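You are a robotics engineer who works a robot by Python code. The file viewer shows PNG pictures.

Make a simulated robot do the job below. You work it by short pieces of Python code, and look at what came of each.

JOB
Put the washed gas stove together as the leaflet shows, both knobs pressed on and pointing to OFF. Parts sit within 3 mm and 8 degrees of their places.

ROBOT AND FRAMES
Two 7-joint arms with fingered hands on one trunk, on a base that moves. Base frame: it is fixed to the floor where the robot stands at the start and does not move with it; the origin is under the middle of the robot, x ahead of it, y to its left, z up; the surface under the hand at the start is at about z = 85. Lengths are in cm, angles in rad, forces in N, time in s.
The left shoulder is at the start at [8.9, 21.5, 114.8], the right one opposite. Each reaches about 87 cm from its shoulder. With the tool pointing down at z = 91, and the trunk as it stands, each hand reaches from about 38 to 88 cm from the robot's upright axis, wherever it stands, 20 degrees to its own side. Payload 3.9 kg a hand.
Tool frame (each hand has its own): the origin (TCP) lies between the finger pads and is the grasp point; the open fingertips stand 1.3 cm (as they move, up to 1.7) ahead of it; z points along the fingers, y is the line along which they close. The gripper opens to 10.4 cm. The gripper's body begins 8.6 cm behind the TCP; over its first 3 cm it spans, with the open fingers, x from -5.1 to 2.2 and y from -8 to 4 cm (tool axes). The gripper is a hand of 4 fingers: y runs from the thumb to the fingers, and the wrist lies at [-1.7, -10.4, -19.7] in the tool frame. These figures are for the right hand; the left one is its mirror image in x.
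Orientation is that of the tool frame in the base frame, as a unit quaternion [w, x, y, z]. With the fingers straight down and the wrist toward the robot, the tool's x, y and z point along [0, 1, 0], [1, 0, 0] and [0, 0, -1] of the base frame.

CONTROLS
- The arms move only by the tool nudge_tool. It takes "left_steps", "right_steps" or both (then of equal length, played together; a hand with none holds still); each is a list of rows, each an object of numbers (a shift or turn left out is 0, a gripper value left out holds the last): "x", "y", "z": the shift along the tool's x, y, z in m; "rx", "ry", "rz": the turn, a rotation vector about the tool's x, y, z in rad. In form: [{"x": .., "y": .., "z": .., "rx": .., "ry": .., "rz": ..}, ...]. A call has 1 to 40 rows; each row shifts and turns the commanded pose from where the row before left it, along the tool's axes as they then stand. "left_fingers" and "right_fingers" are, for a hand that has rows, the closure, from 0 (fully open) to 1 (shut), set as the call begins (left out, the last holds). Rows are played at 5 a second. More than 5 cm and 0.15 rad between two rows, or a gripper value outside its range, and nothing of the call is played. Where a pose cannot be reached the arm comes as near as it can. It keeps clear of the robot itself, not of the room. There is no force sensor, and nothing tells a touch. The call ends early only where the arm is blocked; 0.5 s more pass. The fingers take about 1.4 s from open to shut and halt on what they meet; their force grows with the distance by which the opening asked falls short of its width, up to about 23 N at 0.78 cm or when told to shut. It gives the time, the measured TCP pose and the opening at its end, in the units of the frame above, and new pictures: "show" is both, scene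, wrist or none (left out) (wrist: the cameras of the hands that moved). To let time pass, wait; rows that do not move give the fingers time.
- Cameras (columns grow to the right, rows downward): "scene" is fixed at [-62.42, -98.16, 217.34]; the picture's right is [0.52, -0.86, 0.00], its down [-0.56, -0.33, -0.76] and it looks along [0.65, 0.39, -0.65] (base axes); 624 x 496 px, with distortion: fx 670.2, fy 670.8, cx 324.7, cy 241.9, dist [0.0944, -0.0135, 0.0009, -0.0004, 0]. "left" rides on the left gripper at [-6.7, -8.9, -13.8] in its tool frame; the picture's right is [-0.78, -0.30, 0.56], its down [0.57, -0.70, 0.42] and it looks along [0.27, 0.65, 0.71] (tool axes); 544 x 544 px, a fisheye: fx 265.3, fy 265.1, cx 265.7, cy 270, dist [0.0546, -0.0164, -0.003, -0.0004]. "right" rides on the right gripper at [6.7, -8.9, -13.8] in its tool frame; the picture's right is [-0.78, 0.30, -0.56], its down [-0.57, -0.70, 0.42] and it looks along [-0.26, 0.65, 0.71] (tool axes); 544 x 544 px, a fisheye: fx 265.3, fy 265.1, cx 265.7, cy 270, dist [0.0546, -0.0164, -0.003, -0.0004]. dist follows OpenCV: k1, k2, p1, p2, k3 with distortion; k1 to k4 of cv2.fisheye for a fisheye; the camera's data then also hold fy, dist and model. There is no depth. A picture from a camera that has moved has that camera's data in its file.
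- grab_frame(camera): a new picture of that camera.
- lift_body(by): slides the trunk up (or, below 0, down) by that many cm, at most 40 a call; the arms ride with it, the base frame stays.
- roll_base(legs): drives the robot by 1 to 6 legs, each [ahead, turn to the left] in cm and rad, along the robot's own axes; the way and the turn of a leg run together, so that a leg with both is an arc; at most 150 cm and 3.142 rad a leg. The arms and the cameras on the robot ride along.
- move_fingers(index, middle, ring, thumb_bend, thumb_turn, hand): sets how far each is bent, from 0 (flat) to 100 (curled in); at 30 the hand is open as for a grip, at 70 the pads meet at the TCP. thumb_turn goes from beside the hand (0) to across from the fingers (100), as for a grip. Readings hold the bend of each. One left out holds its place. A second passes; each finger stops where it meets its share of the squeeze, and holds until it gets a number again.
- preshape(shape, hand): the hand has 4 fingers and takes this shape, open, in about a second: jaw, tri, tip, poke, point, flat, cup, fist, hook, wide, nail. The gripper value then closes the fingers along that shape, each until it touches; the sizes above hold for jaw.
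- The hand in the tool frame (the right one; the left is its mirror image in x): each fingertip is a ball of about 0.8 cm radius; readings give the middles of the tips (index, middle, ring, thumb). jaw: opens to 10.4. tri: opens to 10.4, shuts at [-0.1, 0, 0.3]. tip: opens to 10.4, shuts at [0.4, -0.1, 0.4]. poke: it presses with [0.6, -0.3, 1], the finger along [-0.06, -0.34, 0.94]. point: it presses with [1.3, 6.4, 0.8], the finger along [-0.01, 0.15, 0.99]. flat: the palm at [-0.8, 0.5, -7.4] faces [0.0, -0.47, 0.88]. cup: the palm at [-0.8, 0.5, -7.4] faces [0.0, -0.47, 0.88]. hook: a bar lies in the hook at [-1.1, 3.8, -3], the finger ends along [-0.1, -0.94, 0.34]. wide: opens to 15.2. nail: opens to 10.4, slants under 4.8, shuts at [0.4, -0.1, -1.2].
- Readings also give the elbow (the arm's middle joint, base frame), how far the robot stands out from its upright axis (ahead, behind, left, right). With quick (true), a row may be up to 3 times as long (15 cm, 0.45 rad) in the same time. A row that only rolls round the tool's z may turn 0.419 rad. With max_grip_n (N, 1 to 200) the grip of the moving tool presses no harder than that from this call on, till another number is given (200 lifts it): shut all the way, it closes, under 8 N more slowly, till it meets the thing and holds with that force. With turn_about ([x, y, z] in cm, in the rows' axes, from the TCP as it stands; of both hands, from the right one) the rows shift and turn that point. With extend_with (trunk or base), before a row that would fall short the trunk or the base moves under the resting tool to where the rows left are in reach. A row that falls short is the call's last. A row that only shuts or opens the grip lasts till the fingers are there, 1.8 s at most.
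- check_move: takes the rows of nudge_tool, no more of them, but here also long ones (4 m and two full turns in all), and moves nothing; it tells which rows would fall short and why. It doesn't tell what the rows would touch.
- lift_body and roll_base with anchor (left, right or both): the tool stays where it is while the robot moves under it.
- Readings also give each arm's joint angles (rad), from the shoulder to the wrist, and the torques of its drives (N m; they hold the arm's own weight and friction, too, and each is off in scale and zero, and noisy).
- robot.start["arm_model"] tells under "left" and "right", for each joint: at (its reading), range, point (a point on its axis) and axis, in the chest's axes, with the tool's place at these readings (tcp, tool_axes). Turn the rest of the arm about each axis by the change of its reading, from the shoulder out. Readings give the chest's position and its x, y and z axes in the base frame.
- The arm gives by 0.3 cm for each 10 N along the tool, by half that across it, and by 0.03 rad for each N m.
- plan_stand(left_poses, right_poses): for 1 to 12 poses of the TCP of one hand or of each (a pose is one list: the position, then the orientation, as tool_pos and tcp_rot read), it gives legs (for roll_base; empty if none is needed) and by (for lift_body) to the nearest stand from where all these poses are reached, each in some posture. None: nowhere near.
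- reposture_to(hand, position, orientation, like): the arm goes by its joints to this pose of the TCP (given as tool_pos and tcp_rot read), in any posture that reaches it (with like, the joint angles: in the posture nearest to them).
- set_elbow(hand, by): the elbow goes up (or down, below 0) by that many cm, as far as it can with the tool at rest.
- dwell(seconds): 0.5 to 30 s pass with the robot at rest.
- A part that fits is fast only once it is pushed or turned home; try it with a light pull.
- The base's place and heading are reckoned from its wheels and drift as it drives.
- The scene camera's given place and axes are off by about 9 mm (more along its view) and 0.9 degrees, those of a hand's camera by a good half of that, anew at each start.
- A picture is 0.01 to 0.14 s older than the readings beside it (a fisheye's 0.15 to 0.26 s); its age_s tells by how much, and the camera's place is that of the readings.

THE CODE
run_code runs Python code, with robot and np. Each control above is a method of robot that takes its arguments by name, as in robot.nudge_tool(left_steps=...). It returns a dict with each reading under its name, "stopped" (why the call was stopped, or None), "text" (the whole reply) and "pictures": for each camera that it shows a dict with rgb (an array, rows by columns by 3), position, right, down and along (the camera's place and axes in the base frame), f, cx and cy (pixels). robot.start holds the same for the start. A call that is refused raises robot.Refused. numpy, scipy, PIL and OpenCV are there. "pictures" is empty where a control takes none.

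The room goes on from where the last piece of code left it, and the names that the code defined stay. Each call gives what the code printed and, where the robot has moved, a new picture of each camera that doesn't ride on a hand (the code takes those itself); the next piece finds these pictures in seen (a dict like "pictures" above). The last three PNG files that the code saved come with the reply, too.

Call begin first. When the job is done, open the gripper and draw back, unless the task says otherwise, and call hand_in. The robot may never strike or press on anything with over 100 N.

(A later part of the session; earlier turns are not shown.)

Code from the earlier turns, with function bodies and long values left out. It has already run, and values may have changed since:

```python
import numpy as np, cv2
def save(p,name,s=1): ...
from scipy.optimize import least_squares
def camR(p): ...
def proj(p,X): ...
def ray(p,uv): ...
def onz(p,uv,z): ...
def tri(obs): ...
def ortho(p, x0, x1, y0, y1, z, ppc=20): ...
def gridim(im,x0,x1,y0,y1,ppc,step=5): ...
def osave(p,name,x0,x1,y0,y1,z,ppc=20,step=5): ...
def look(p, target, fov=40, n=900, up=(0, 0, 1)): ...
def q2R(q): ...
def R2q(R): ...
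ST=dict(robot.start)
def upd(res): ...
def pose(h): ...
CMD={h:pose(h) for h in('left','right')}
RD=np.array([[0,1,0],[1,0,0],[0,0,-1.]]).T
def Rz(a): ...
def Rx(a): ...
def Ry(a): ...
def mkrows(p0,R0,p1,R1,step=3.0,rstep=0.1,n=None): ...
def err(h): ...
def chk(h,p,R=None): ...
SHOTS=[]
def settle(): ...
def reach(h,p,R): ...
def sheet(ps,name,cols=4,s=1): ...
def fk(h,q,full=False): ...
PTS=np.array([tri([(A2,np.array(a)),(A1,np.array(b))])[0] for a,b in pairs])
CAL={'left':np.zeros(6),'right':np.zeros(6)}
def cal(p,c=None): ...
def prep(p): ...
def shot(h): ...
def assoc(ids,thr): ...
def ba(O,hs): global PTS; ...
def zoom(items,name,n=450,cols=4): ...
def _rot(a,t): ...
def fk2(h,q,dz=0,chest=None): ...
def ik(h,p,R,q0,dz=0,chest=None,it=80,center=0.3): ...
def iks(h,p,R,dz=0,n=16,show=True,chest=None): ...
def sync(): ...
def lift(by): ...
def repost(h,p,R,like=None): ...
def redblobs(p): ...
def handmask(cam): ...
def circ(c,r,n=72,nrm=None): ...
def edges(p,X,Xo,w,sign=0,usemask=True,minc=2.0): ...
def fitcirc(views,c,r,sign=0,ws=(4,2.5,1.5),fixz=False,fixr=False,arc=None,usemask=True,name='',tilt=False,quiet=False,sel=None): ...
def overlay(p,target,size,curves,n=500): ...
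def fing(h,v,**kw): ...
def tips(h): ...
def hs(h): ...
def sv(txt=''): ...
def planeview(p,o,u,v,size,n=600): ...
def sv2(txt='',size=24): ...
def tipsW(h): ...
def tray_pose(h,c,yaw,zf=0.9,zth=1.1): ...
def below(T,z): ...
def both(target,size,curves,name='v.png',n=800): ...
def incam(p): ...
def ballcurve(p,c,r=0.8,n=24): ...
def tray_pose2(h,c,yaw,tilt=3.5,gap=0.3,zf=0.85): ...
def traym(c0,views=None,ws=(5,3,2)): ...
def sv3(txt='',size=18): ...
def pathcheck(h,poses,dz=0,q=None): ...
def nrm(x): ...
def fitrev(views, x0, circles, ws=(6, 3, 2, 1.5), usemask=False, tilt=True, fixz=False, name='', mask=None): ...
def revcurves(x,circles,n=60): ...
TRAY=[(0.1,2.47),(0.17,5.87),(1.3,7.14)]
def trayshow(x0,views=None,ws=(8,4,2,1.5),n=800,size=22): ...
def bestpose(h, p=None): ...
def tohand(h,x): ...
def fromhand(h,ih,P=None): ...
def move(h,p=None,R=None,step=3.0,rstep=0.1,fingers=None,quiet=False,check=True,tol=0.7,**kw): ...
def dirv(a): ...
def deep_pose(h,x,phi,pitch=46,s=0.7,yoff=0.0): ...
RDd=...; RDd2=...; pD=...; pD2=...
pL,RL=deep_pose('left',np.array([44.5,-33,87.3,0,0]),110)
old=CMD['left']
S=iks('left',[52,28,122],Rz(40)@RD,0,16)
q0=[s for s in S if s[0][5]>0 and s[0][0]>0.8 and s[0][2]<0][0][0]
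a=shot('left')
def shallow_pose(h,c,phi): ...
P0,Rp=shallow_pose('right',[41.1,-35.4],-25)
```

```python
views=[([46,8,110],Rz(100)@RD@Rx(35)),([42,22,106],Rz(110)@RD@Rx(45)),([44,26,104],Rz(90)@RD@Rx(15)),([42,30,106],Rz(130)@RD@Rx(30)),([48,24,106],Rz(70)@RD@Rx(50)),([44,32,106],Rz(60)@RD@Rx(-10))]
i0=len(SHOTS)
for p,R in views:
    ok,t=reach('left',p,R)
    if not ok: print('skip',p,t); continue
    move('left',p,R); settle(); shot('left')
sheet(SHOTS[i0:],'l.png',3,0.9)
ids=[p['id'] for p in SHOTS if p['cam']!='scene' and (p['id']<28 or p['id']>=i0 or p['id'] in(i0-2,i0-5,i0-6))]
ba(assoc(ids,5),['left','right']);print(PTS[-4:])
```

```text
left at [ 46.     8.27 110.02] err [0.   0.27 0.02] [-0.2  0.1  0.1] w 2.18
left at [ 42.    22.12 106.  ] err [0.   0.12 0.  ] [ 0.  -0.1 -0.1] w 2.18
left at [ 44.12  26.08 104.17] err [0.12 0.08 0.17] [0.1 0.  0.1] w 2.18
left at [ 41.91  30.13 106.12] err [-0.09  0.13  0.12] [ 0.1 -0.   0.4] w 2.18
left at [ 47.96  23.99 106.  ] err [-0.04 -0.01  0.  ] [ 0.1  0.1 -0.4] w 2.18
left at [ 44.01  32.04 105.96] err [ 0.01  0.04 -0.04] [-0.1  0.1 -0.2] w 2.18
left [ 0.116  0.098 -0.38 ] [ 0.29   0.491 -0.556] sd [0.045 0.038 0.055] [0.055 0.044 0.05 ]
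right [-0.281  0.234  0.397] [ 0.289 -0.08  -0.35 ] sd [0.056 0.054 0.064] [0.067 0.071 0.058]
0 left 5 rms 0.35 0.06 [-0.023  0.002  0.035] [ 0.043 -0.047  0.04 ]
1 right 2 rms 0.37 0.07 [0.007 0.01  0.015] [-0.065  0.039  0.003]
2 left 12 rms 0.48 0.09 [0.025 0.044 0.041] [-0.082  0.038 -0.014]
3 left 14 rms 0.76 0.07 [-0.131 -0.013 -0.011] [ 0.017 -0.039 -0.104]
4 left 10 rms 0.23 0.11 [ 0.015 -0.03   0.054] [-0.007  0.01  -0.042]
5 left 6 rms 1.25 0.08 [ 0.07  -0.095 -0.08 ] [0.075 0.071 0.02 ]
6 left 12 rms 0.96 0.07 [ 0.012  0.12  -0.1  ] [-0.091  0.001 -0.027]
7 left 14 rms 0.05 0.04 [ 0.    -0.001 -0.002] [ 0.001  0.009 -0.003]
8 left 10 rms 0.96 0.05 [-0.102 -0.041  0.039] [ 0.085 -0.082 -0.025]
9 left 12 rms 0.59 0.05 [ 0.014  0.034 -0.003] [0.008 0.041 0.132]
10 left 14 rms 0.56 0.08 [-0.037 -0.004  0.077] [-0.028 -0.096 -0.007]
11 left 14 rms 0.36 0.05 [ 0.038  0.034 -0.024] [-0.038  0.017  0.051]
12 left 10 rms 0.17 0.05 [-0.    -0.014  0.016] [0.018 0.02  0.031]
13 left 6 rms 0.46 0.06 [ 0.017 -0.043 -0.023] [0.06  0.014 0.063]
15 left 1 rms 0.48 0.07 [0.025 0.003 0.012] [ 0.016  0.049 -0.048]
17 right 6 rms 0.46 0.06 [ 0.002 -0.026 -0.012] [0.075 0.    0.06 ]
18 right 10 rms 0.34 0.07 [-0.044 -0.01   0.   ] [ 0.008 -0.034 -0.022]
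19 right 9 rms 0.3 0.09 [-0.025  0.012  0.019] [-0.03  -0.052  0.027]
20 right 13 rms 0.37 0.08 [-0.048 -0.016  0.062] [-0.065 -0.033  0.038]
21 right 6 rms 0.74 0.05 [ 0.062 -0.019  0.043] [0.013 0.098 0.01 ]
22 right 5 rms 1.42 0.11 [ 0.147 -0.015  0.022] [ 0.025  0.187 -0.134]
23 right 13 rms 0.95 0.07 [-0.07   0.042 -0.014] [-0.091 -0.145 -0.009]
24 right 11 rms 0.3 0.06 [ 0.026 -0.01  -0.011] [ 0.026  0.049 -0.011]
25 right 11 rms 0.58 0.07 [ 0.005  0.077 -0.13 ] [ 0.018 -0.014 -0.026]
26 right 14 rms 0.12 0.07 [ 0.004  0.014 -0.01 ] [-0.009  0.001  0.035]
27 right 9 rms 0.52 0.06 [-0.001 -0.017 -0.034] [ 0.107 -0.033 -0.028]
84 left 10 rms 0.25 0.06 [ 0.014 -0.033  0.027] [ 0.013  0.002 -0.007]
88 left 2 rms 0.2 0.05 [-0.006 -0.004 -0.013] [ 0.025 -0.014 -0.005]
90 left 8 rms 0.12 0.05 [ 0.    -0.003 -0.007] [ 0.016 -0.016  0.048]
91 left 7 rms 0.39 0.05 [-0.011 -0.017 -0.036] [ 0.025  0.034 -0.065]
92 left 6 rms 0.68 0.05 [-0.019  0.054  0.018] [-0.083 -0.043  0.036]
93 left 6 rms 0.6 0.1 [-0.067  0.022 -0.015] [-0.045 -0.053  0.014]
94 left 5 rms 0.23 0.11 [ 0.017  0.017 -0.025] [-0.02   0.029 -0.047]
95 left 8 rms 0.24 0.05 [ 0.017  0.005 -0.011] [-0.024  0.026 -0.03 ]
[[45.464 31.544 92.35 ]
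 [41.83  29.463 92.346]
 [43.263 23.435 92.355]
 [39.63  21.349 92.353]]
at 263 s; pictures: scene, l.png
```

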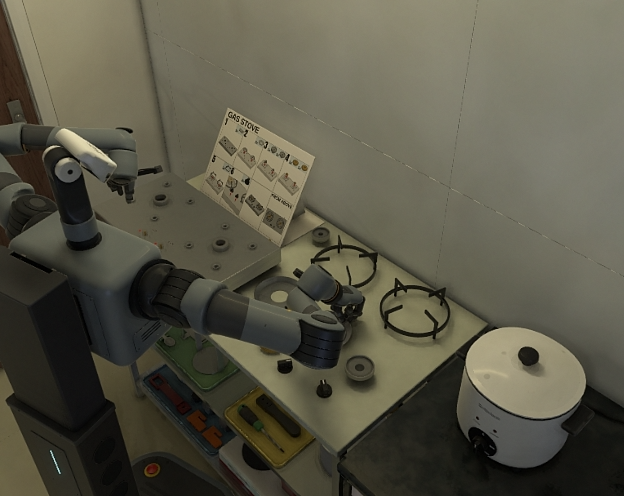

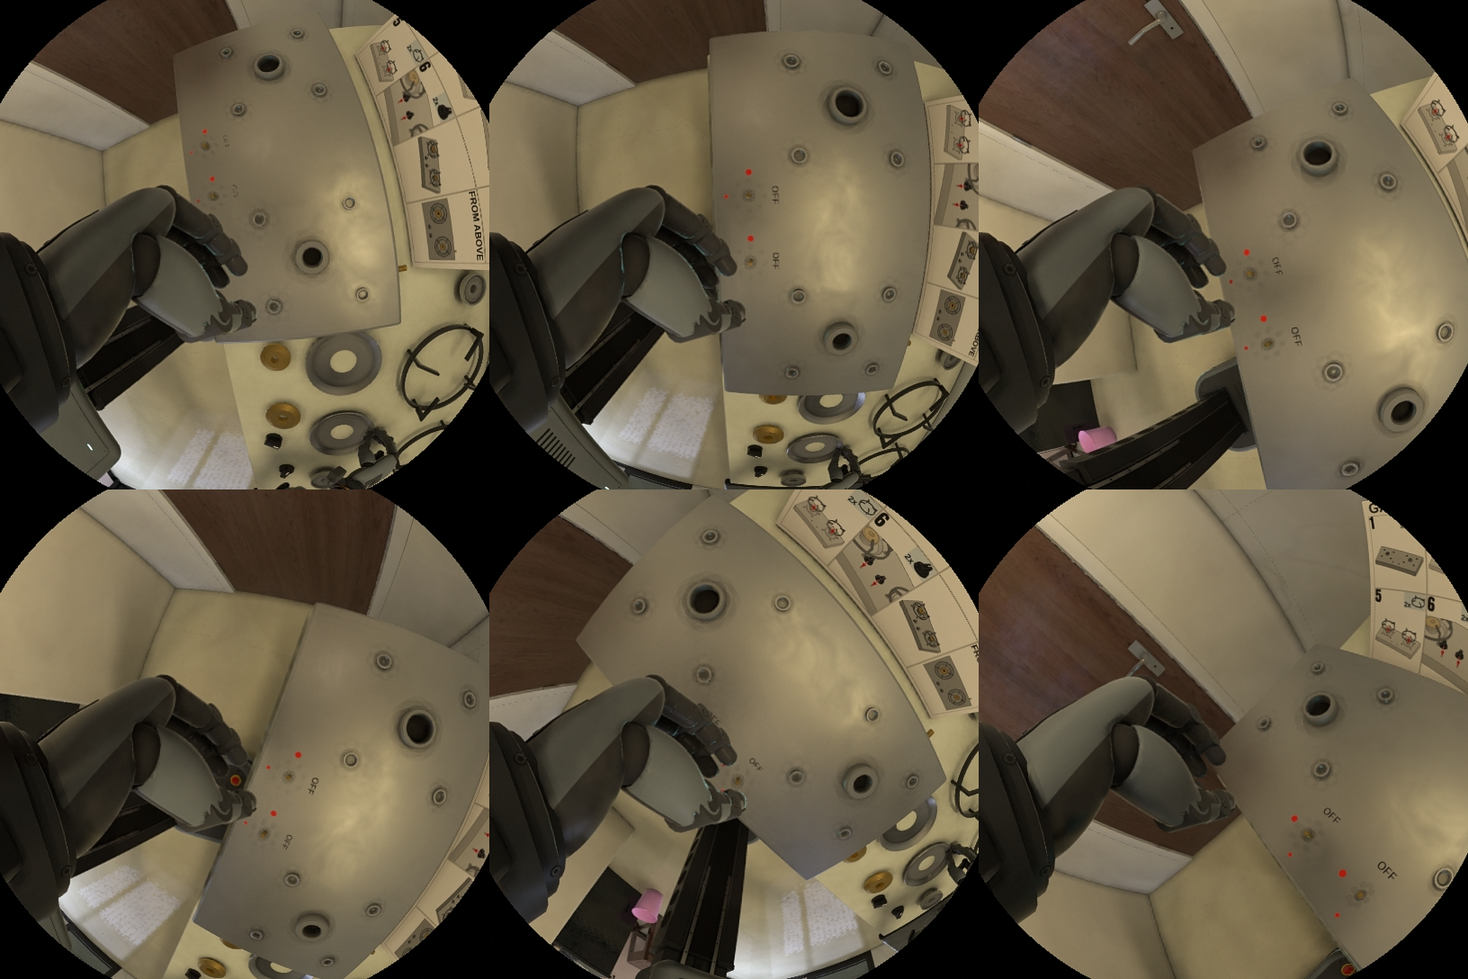

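```python
def refine(p,thr=4,verbose=False):
    p=cal(SHOTS[p]) if isinstance(p,int) else p
    uv=proj(p,PTS);J=[];U=[]
    for j in range(len(PTS)):
        if len(p['red'])==0: break
        d=np.linalg.norm(p['red'][:,:2]-uv[j],axis=1);k=d.argmin()
        if d[k]<thr and p['red'][k,2]>=2: J.append(j);U.append(p['red'][k,:2])
    if not J: return p
    U=np.array(U);c=CAL[p['cam']]
    f=lambda e: np.r_[((proj(cal(p,c+e),PTS[J])-U)/0.15).ravel(),e/np.array([.08,.08,.08,.002,.002,.002])]
    e=least_squares(f,np.zeros(6),loss='soft_l1').x
    if verbose: print('refine',len(J),p['R0']@e[:3],np.degrees(e[3:]))
    return cal(p,c+e)
RS={i:refine(i) for i in [2,3,4,5,6,7,8,9,10,11,12,19,20,23,24,26,90,91,92,93,94,95]}
ZS=92.35
cRi=fitcirc([RS[i] for i in(2,3,5,6,11,12,19,26,90,91,93,94)],[51.9,6.3,93.95],1.38,name='R bore',sign=1,ws=(3,2,1.5))
cLi=fitcirc([RS[i] for i in(3,5,8,9,10,19,20,23,24,90,91,92,93,94,95)],[60.0,36.2,93.95],1.76,name='L bore',sign=1,ws=(3,2,1.5))
d=cLi[:2]-cRi[:2];print(np.linalg.norm(d),np.degrees(np.arctan2(d[0],d[1])))
d=PTS[10]+PTS[11]-PTS[12]-PTS[13];print(np.degrees(np.arctan2(d[0],d[1])))
YAW=-15.2
SOCK={}
for nm,c in(('R',cRi),('L',cLi)):
    for k in range(4):
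        a=YAW+45+90*k;c0=c[:3]+9.3*dirv(a);c0[2]=ZS+0.6
        vs=[p for p in RS.values() if np.linalg.norm(p['position']-c0)<42 and p['cam']=='left']
        x=fitcirc(vs,c0,0.68,sign=1,ws=(2,1.5,1.2),name=f'{nm}{k}');SOCK[nm,k]=x
        print('    rel',np.linalg.norm(x[:2]-c[:2]).round(2),np.degrees(np.arctan2(*(x[:2]-c[:2])[::-1])).round(1))
sheet([overlay(RS[i],SOCK[k][:3],4,[circ(SOCK[k][:3],SOCK[k][3],24),circ(SOCK[k][:3],1.0,24),circ([*SOCK[k][:2],ZS],1.0,24)],400) for k,i in((('R',1),6),(('R',1),92),(('R',0),5),(('R',0),4),(('L',3),4),(('L',2),8),(('L',2),95),(('L',2),7))],'v.png',4)
```

```text
R bore c [51.9   6.32 93.97] r 1.41  n [72, 72, 66, 72, 72, 72, 71, 72, 68, 72, 72, 72] med 0.21
L bore c [60.02 36.25 93.93] r 1.80  n [72, 59, 72, 71, 39, 72, 69, 72, 72, 72, 72, 72, 69, 71, 72] med 0.19
31.013469463496424 15.175799036944927
15.180752999824376
R0 c [59.89 10.9  92.91] r 0.72  n [72, 72, 58, 72, 72, 72, 0, 72, 72, 72, 72, 72, 68, 72, 0] med 0.14
    rel 9.21 29.8
R1 c [47.33 14.3  92.91] r 0.71  n [72, 72, 0, 20, 72, 72, 0, 72, 72, 72, 72, 71, 72, 72, 72, 69, 40] med 0.14
    rel 9.2 119.8
R2 c [43.92  1.75 92.95] r 0.70  n [72, 0, 0, 72, 0, 0, 72, 70, 69, 70, 53, 0] med 0.21
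    rel 9.19 -150.2
R3 c [56.47 -1.64 92.97] r 0.71  n [72, 0, 72, 72, 72, 72, 0, 72, 0] med 0.15
    rel 9.18 -60.1
L0 c [67.96 40.81 92.93] r 0.68  n [0, 66, 55, 72, 72, 72, 72, 69] med 0.15
    rel 9.16 29.8
L1 c [55.42 44.19 92.94] r 0.68  n [0, 67, 72, 0, 72, 70, 0, 72, 39, 70, 65, 59] med 0.20
    rel 9.18 120.1
L2 c [52.02 31.66 92.91] r 0.71  n [72, 72, 57, 45, 72, 72, 72, 72, 10, 72, 72, 72, 72, 72, 72] med 0.14
    rel 9.22 -150.1
L3 c [64.59 28.26 92.9 ] r 0.70  n [69, 70, 72, 0, 64, 72, 70, 72, 72, 72, 72, 72, 72] med 0.13
    rel 9.21 -60.2
at 263 s; pictures: v.png
```

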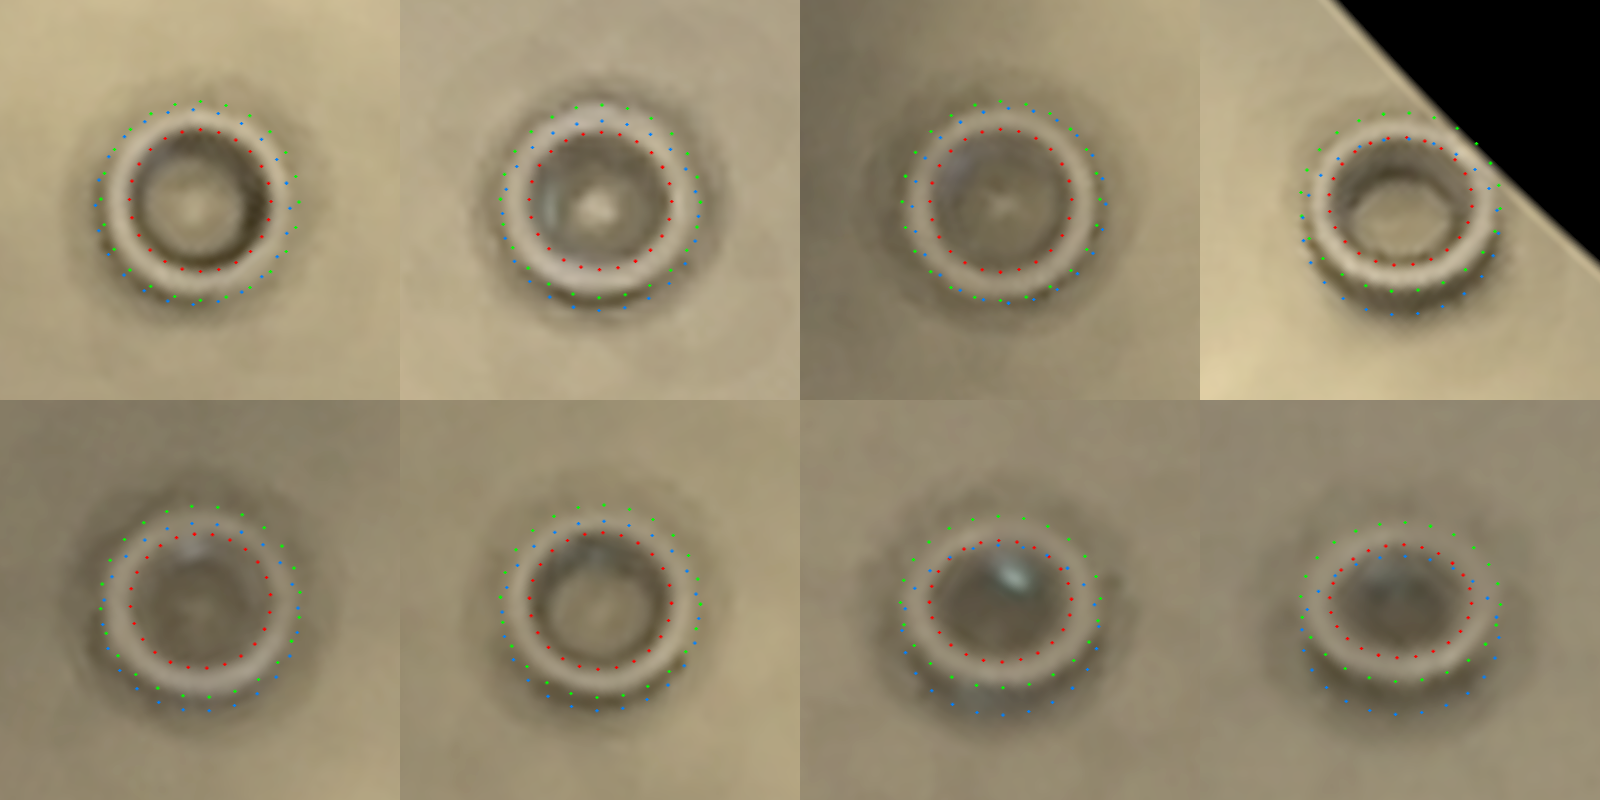

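```python
BR=np.array([51.90,6.32,ZS]);BL=np.array([60.02,36.25,ZS]);YAW=-15.18
move('left',[46,8,112],Rz(90)@RD@Rx(30))
move('left',pL+[0,14,14],RL)
fing('right',0.82);move('right',CMD['right'][0]+[0,0,-0.38],step=0.3);settle();print(tipsW('right'))
fing('right',1,max_grip_n=12);settle();hs('right');print(tipsW('right'),err('right'))
xt=trayshow([44.4,-33.8,85.0])
```

```text
left at [ 46.03   7.89 111.95] err [ 0.03 -0.11 -0.05] [-0.1  0.1  0.1] w 2.18
left at [ 42.36 -12.8  102.11] err [ 0.15 -0.09 -0.01] [ 0.2 -0.1 -0. ] w 2.18
right at [ 50.87 -36.09  86.66] err [0.19 0.13 0.61] [0.2 0.1 0.1] w 1.83
[[ 52.817 -35.991  86.226]
 [ 51.947 -37.77   86.222]
 [ 48.996 -38.497  92.076]
 [ 49.286 -35.333  86.396]]
right tri w 0.09 bend [70.0, 70.0, 100.0, 70.0, 100.0] [[0.68, 0.83, 0.39], [-1.11, 0.81, 0.32], [-2.98, -0.6, -6.32], [-0.09, -0.84, 0.34]]
[[ 51.837 -35.738  86.258]
 [ 51.07  -37.356  86.322]
 [ 49.028 -38.497  92.963]
 [ 49.998 -35.738  86.314]] (array([0.119, 0.207, 0.6  ]), array([0.29 , 0.185, 0.25 ]))
tray c [ 44.45 -33.53  84.85] tilt [0.4 0.1] n 378 med 0.29
at 273 s; pictures: scene, v.png
```

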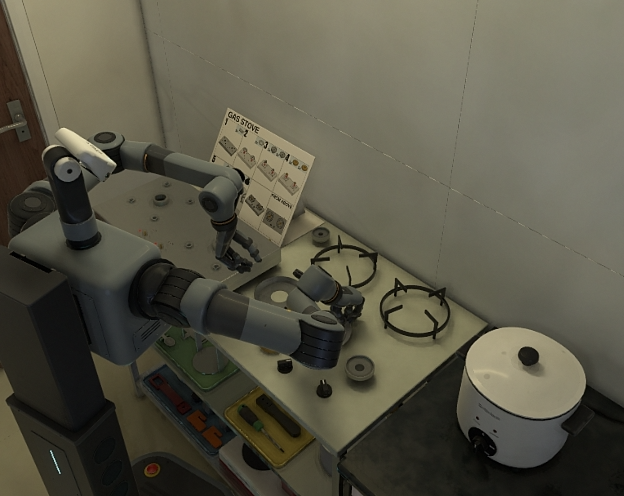

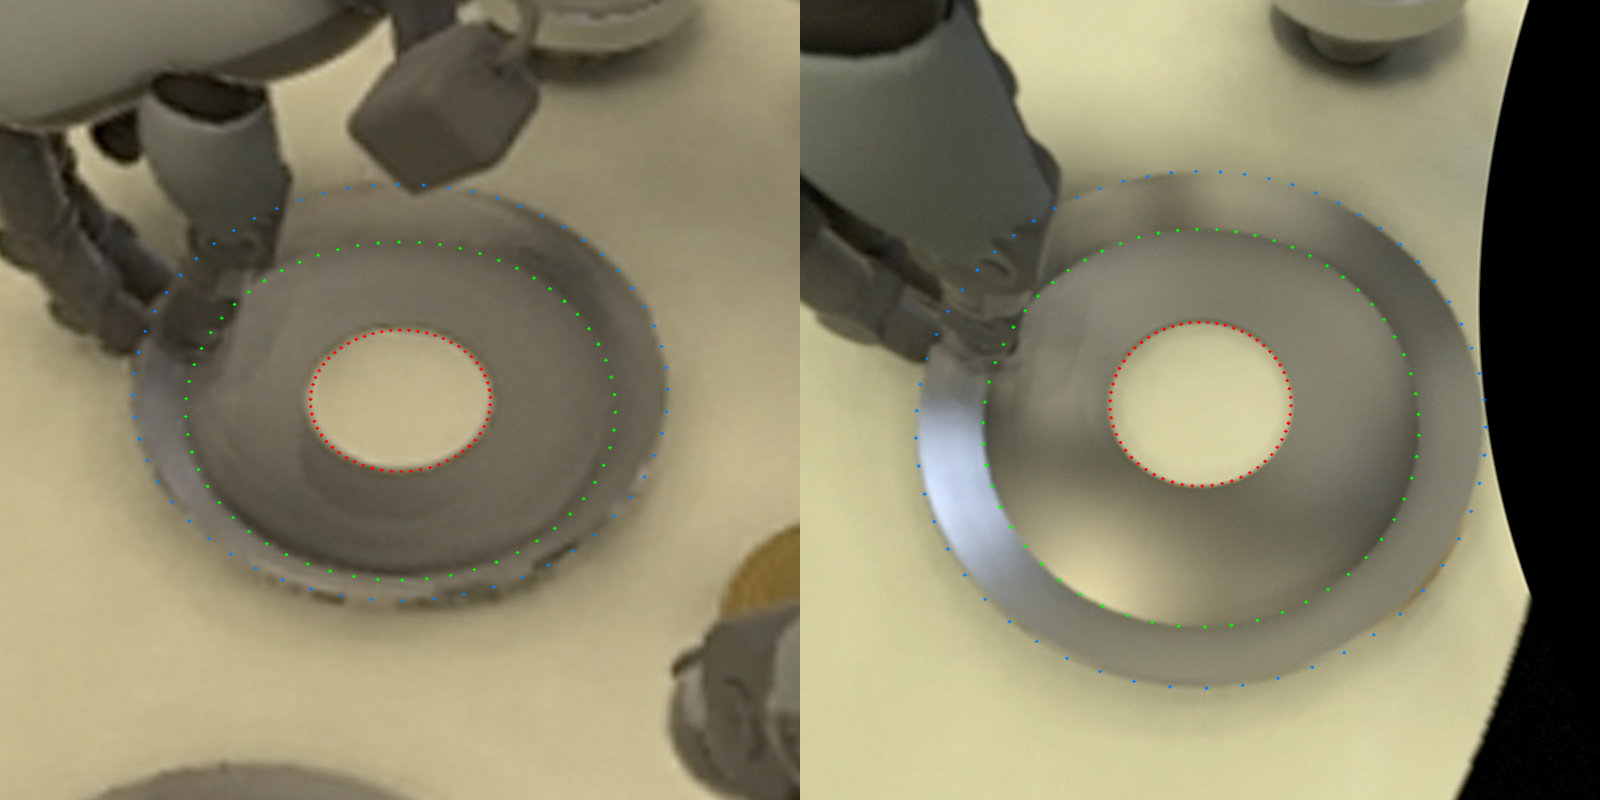

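```python
fing('right',0.86)
p=CMD['right'][0].copy();p[2]=87.0
move('right',p,step=0.5)
R=Rz(-25)@RD@Rx(11)
def shallow_pose(h,c,phi):
    s=1 if h=='right' else -1
    return np.array([c[0],c[1],86.5])+6.8*dirv(phi)+0.15*s*dirv(phi+90),Rz(phi)@RD@Rx(11)
P0,R=shallow_pose('right',xt[:2],-25)
move('right',P0+[0,0,0.5],R,rstep=0.05);move('right',P0,step=0.3);settle();print(tipsW('right'))
fing('right',1,max_grip_n=15);settle();hs('right');print(tipsW('right'),err('right'))
xt=trayshow(xt)
```

```text
right at [ 50.74 -36.14  87.2 ] err [0.06 0.08 0.2 ] [0.1 0.3 0.1] w 1.56
right at [ 50.7  -36.27  86.99] err [ 0.02  0.   -0.01] [-0.1 -0.   0.2] w 1.51
right at [ 50.65 -36.31  86.68] err [-0.03 -0.04  0.18] [-0.3  0.   0.2] w 1.51
[[ 52.271 -36.123  86.093]
 [ 51.377 -37.957  85.996]
 [ 49.66  -39.033  92.177]
 [ 49.171 -35.512  86.76 ]]
right tri w 0.0 bend [70.0, 70.0, 100.0, 70.0, 100.0] [[0.69, 0.6, 0.34], [-1.06, 0.78, 0.28], [-2.99, -0.69, -6.08], [-0.04, -0.72, 0.2]]
[[ 51.443 -35.851  86.231]
 [ 50.88  -37.519  86.249]
 [ 49.889 -39.208  92.768]
 [ 49.987 -35.983  86.625]] (array([0.001, 0.011, 0.18 ]), array([0.295, 0.24 , 0.191]))
tray c [ 44.51 -33.46  84.84] tilt [0.7 0.9] n 396 med 0.37
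at 279 s; pictures: scene, v.png
```

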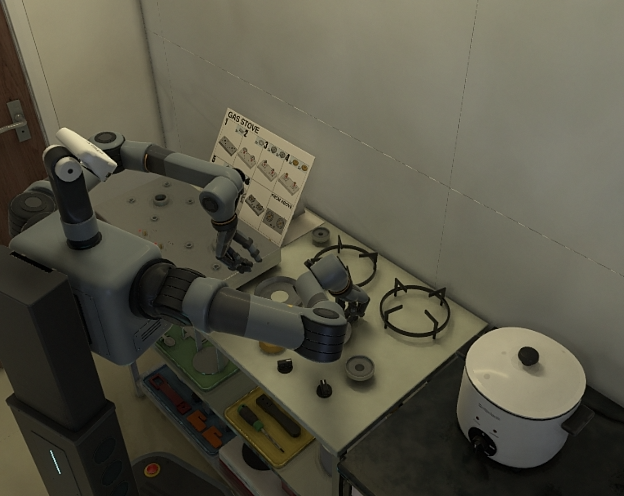

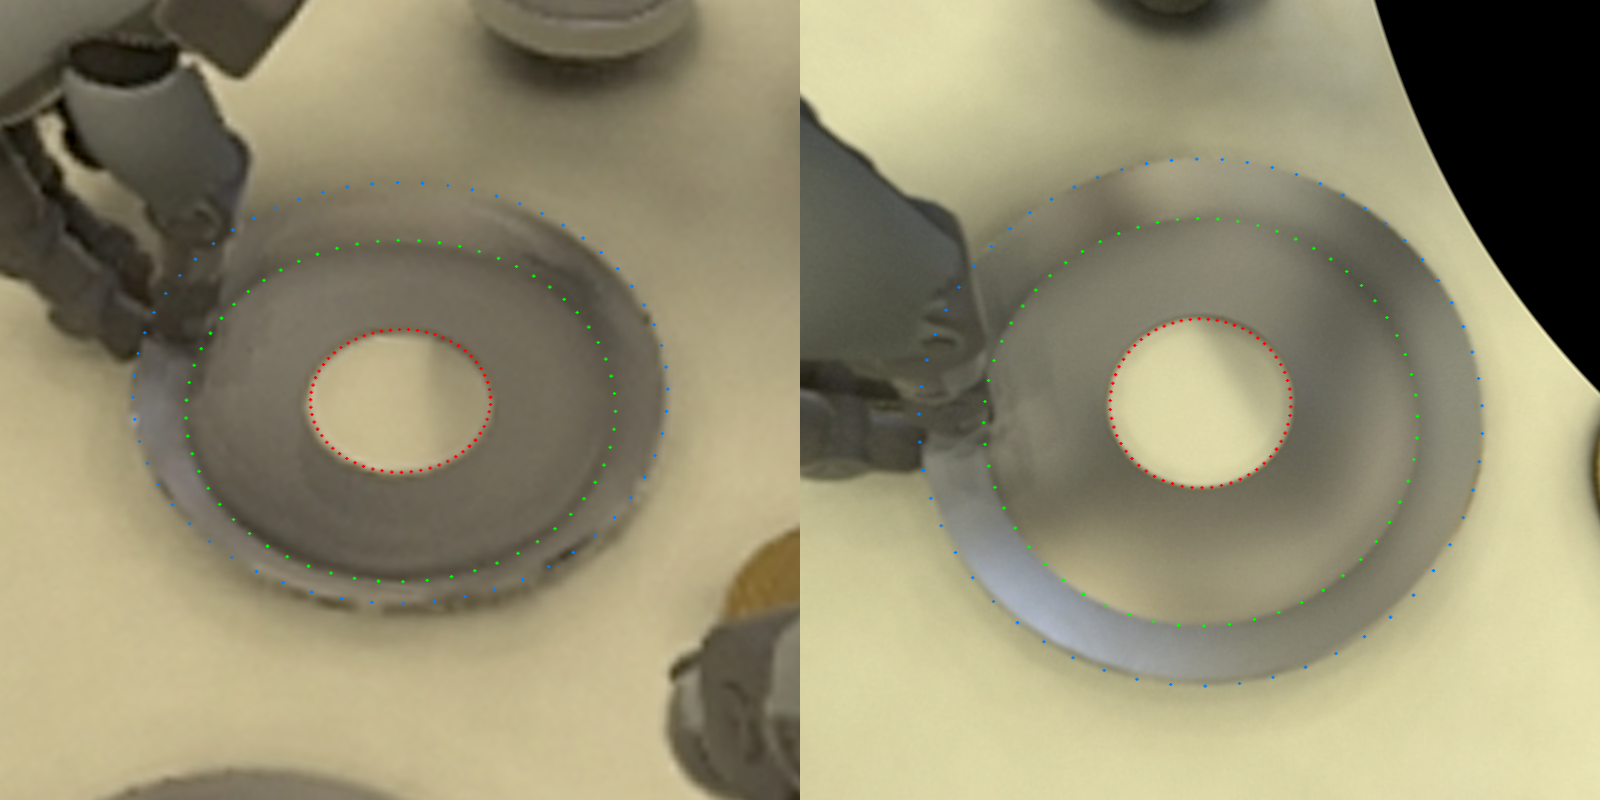

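```python
def ballshow(h,target,size,extra=[],n=800,name='v.png'):
    vs=[shot('left'),shot('right')];T=tipsW(h)
    sheet([overlay(p,target,size,[np.concatenate([ballcurve(p,t) for t in T[[0,1]]]),ballcurve(p,T[3])]+extra,n) for p in vs],name,2)
    return vs
settle();hs('right');print(tipsW('right'))
vs=ballshow('right',CMD['right'][0],9,revcurves(xt,TRAY,150))
xx=fitrev(vs[1:],xt,TRAY);xx=fitrev(vs[:1],xt,TRAY)
```

```text
right tri w 0.0 bend [70.0, 70.0, 100.0, 70.0, 100.0] [[0.69, 0.6, 0.34], [-1.06, 0.78, 0.28], [-3.0, -0.48, -6.32], [-0.04, -0.72, 0.2]]
[[ 51.443 -35.851  86.231]
 [ 50.88  -37.519  86.249]
 [ 50.115 -39.324  92.962]
 [ 49.987 -35.983  86.625]]
 c [ 44.5  -33.46  84.89] tilt [0.6 0.4] n 188 med 0.27
 c [ 44.57 -33.3   84.95] tilt [-0.4  0.1] n 195 med 0.19
at 280 s; pictures: scene, v.png
```

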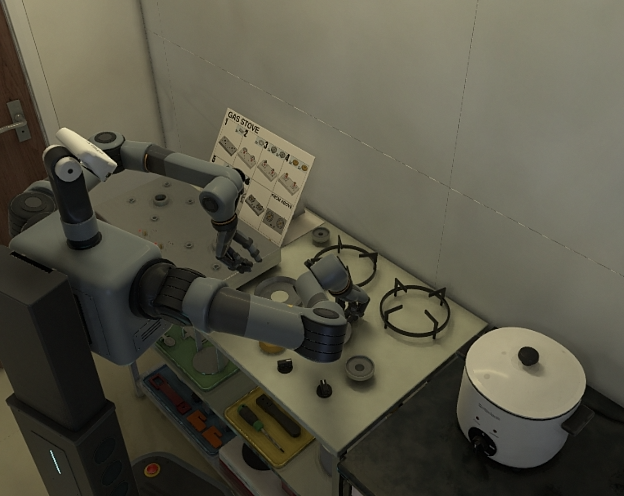

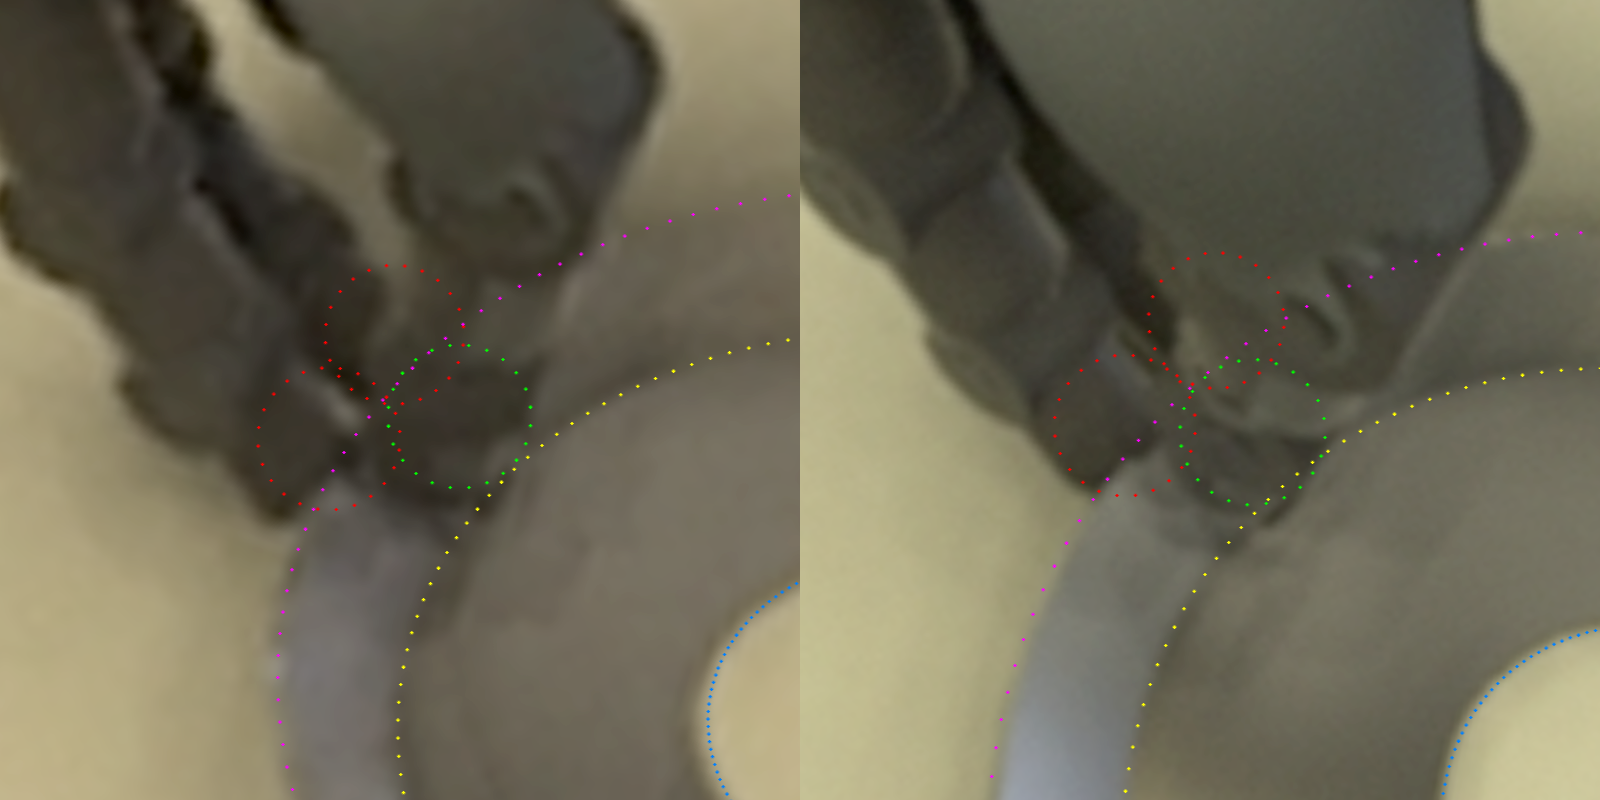

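```python
pc=np.array([0,0,0.3]);Q0=CMD['right'][0]+CMD['right'][1]@pc
for pit,up in((20,0.5),(32,1.3)):
    R=Rz(-25)@RD@Rx(pit);move('right',Q0+[0,0,up]-R@pc,R,rstep=0.04)
settle();hs('right')
xt=trayshow(np.r_[xt[:2],85.5,-0.06,0.08])
pL,RL=deep_pose('left',np.array([xt[0],xt[1],87.2,0,0]),115)
move('left',pL-RL[:,2]*7,RL);print(tipsW('left'))
```

```text
right at [ 50.77 -36.39  87.15] err [ 0.05 -0.1   0.16] [0.3 0.1 0.1] w 0.0
right at [ 50.78 -36.43  87.92] err [ 0.01 -0.12  0.16] [0.1 0.2 0.1] w 0.0
right tri w 0.0 bend [70.0, 71.0, 100.0, 70.0, 100.0] [[0.68, 0.59, 0.41], [-1.09, 0.54, 0.31], [-2.99, -0.54, -6.34], [-0.04, -0.72, 0.2]]
tray c [ 44.31 -33.7   85.43] tilt [-4.1  3.7] n 339 med 0.46
left at [ 39.41 -23.    93.03] err [0.05 0.07 0.15] [ 0.4 -0.2 -0.2] w 2.18
[[ 39.755 -21.725  91.48 ]
 [ 37.994 -22.563  91.477]
 [ 35.221 -21.192  97.219]
 [ 40.059 -24.467  94.232]]
at 285 s; pictures: scene, v.png
```

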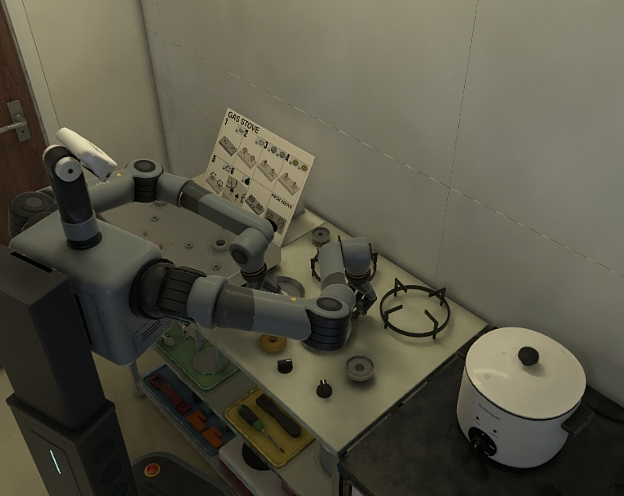

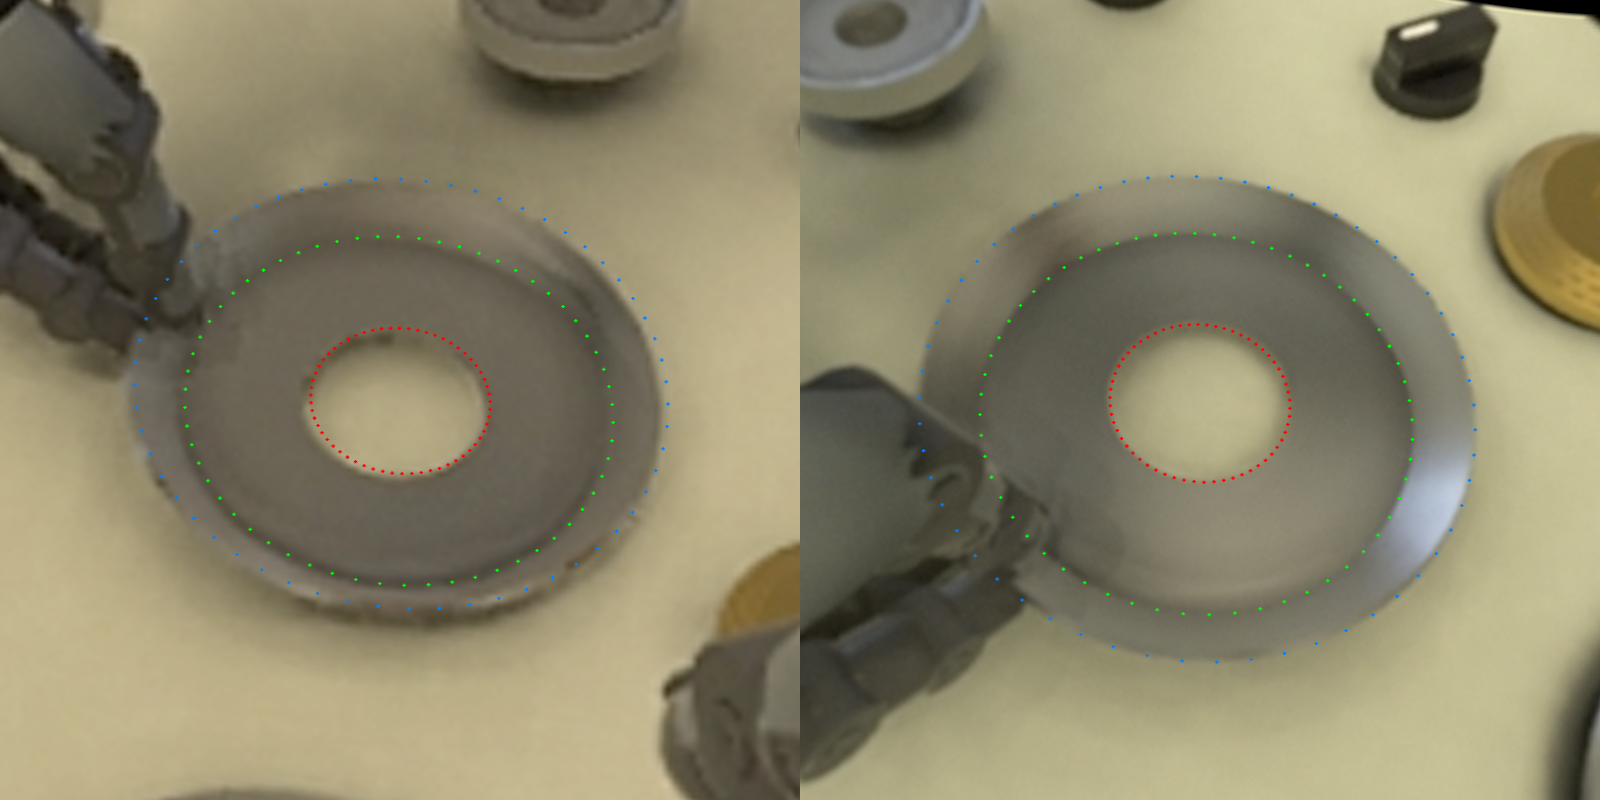

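```python
import io,contextlib
def score(p,x,circles):
    s=0
    for c in circles:
        X=circ(x[:3]+c[0]*nrm(x),c[1],72,nrm(x));Xo=circ(x[:3]+c[0]*nrm(x),c[1]+.1,72,nrm(x))
        e,n,ok=edges(p,X,Xo,1.5,0,False);s+=(ok&(np.abs(((proj(p,X)-e)*n).sum(1))<0.5)).sum()
    return s
def robustfit(views,x0,circles,starts=((0,0,0),(0.6,0,0),(-0.6,0,0)),name='',ws=(8,4,2,1.5),**kw):
    best=None
    for dz,a,b in starts:
        with contextlib.redirect_stdout(io.StringIO()):
            x=fitrev(views,np.array(x0)+[0,0,dz,a,b],circles,ws,**kw)
        s=sum(score(p,x,circles) for p in views)
        if best is None or s>best[0]: best=(s,x)
        if s>0.65*72*len(circles)*len(views): break
    s,x=best;print(name,'c',x[:3].round(2),'tilt',np.degrees(np.arctan(x[3:])).round(1),'score %.2f'%(s/72/len(circles)/len(views)))
    return x
IH=tohand('right',xt)
R=Rz(-25)@RD@Rx(40);move('right',Q0+[0,0,2.1]-R@pc,R,rstep=0.04,step=0.5);settle();hs('right')
a=shot('left');b=shot('right')
xr=robustfit([b],fromhand('right',IH),TRAY,name='right');IH=tohand('right',xr);print(IH)
xl=robustfit([a],xr,TRAY,name='left')
sheet([overlay(a,xl[:3],22,revcurves(xl,TRAY),800),overlay(b,xr[:3],22,revcurves(xr,TRAY),800)],'v.png',2)
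```

```text
right at [ 50.8  -36.48  88.62] err [-0.   -0.15  0.08] [ 0.1 -0.2  0. ] w 0.0
right tri w 0.0 bend [70.0, 71.0, 100.0, 70.0, 100.0] [[0.68, 0.59, 0.41], [-1.09, 0.54, 0.31], [-2.99, -0.54, -6.34], [-0.05, -0.8, 0.31]]
right c [ 44.25 -33.84  86.43] tilt [10.8  1.6] score 0.27
(array([-0.515, -4.001,  6.102]), array([ 0.104, -0.51 , -0.854]))
left c [ 44.54 -33.68  85.86] tilt [-8.4  5. ] score 0.82
at 287 s; pictures: scene, v.png
```

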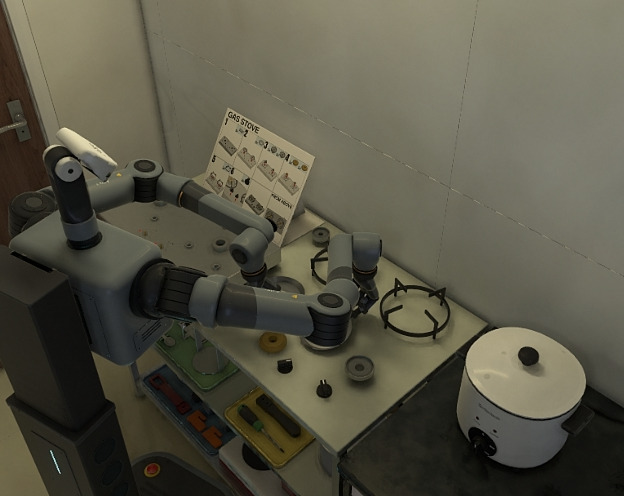

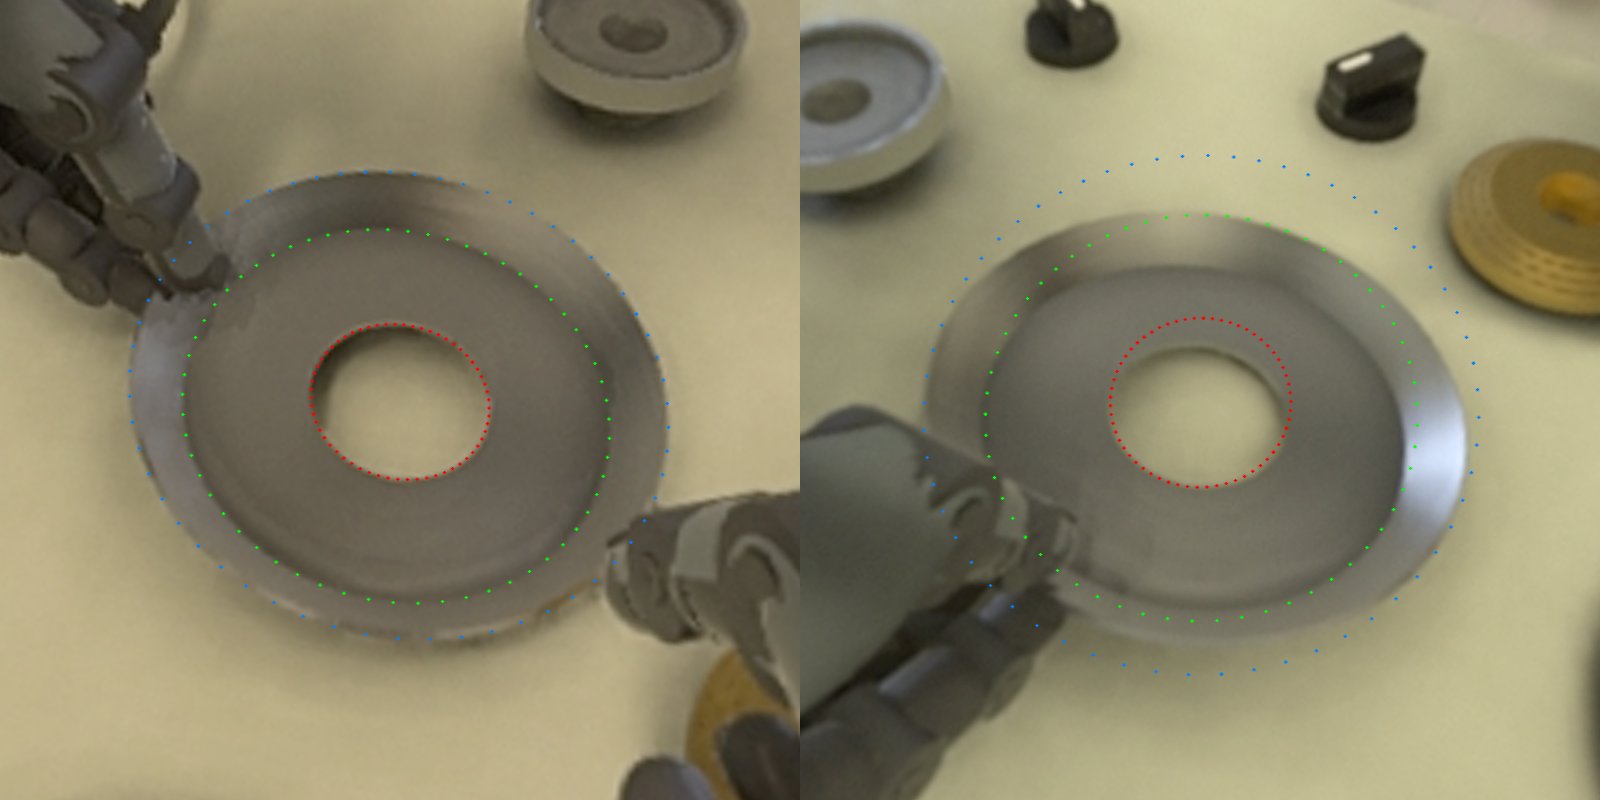

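```python
def depth(h,ih):
    c,n=ih;T=tips(h);m=(T[0]+T[1])/4+T[3]/2
    u=m-c;u-=n*(u@n);u/=np.linalg.norm(u);e=c+7.14*u+1.3*n;w=u*0.745+n*0.669
    return round(float((e-m)@w),2)
xr=robustfit([b],xl,TRAY,name='right');IH=tohand('right',xr);print(IH,'depth',depth('right',IH))
R=Rz(-25)@RD@Rx(52);move('right',Q0+[0,0,2.1]-R@pc,R,rstep=0.04,step=0.5);settle();hs('right')
a=shot('left');b=shot('right')
xr=robustfit([b],fromhand('right',IH),TRAY,name='right',starts=((0,0,0),(-0.6,-0.08,0.04),(-1.2,-0.16,0.08)));IH=tohand('right',xr);print(IH,'depth',depth('right',IH))
xl=robustfit([a],xr,TRAY,name='left')
sheet([overlay(a,xl[:3],22,revcurves(xl,TRAY),800),overlay(b,xr[:3],22,revcurves(xr,TRAY),800)],'v.png',2)
```

```text
right c [ 44.4  -33.88  85.95] tilt [-8.2  5.2] score 0.64
(array([-0.489, -3.579,  6.373]), array([ 0.02 , -0.761, -0.648])) depth 0.23
right at [ 51.02 -36.37  88.71] err [ 0.18 -0.02  0.22] [-0.   0.1 -0.1] w 0.0
right tri w 0.0 bend [70.0, 71.0, 100.0, 70.0, 100.0] [[0.68, 0.59, 0.41], [-1.09, 0.54, 0.31], [-2.99, -0.54, -6.34], [0.05, -0.8, 0.18]]
right c [ 44.23 -33.76  85.82] tilt [-8.   4.1] score 0.65
(array([-0.451, -2.26 ,  7.224]), array([ 0.006, -0.875, -0.485])) depth -0.13
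left c [ 44.51 -33.62  85.81] tilt [-8.5  4.3] score 0.85
at 289 s; pictures: scene, v.png
```

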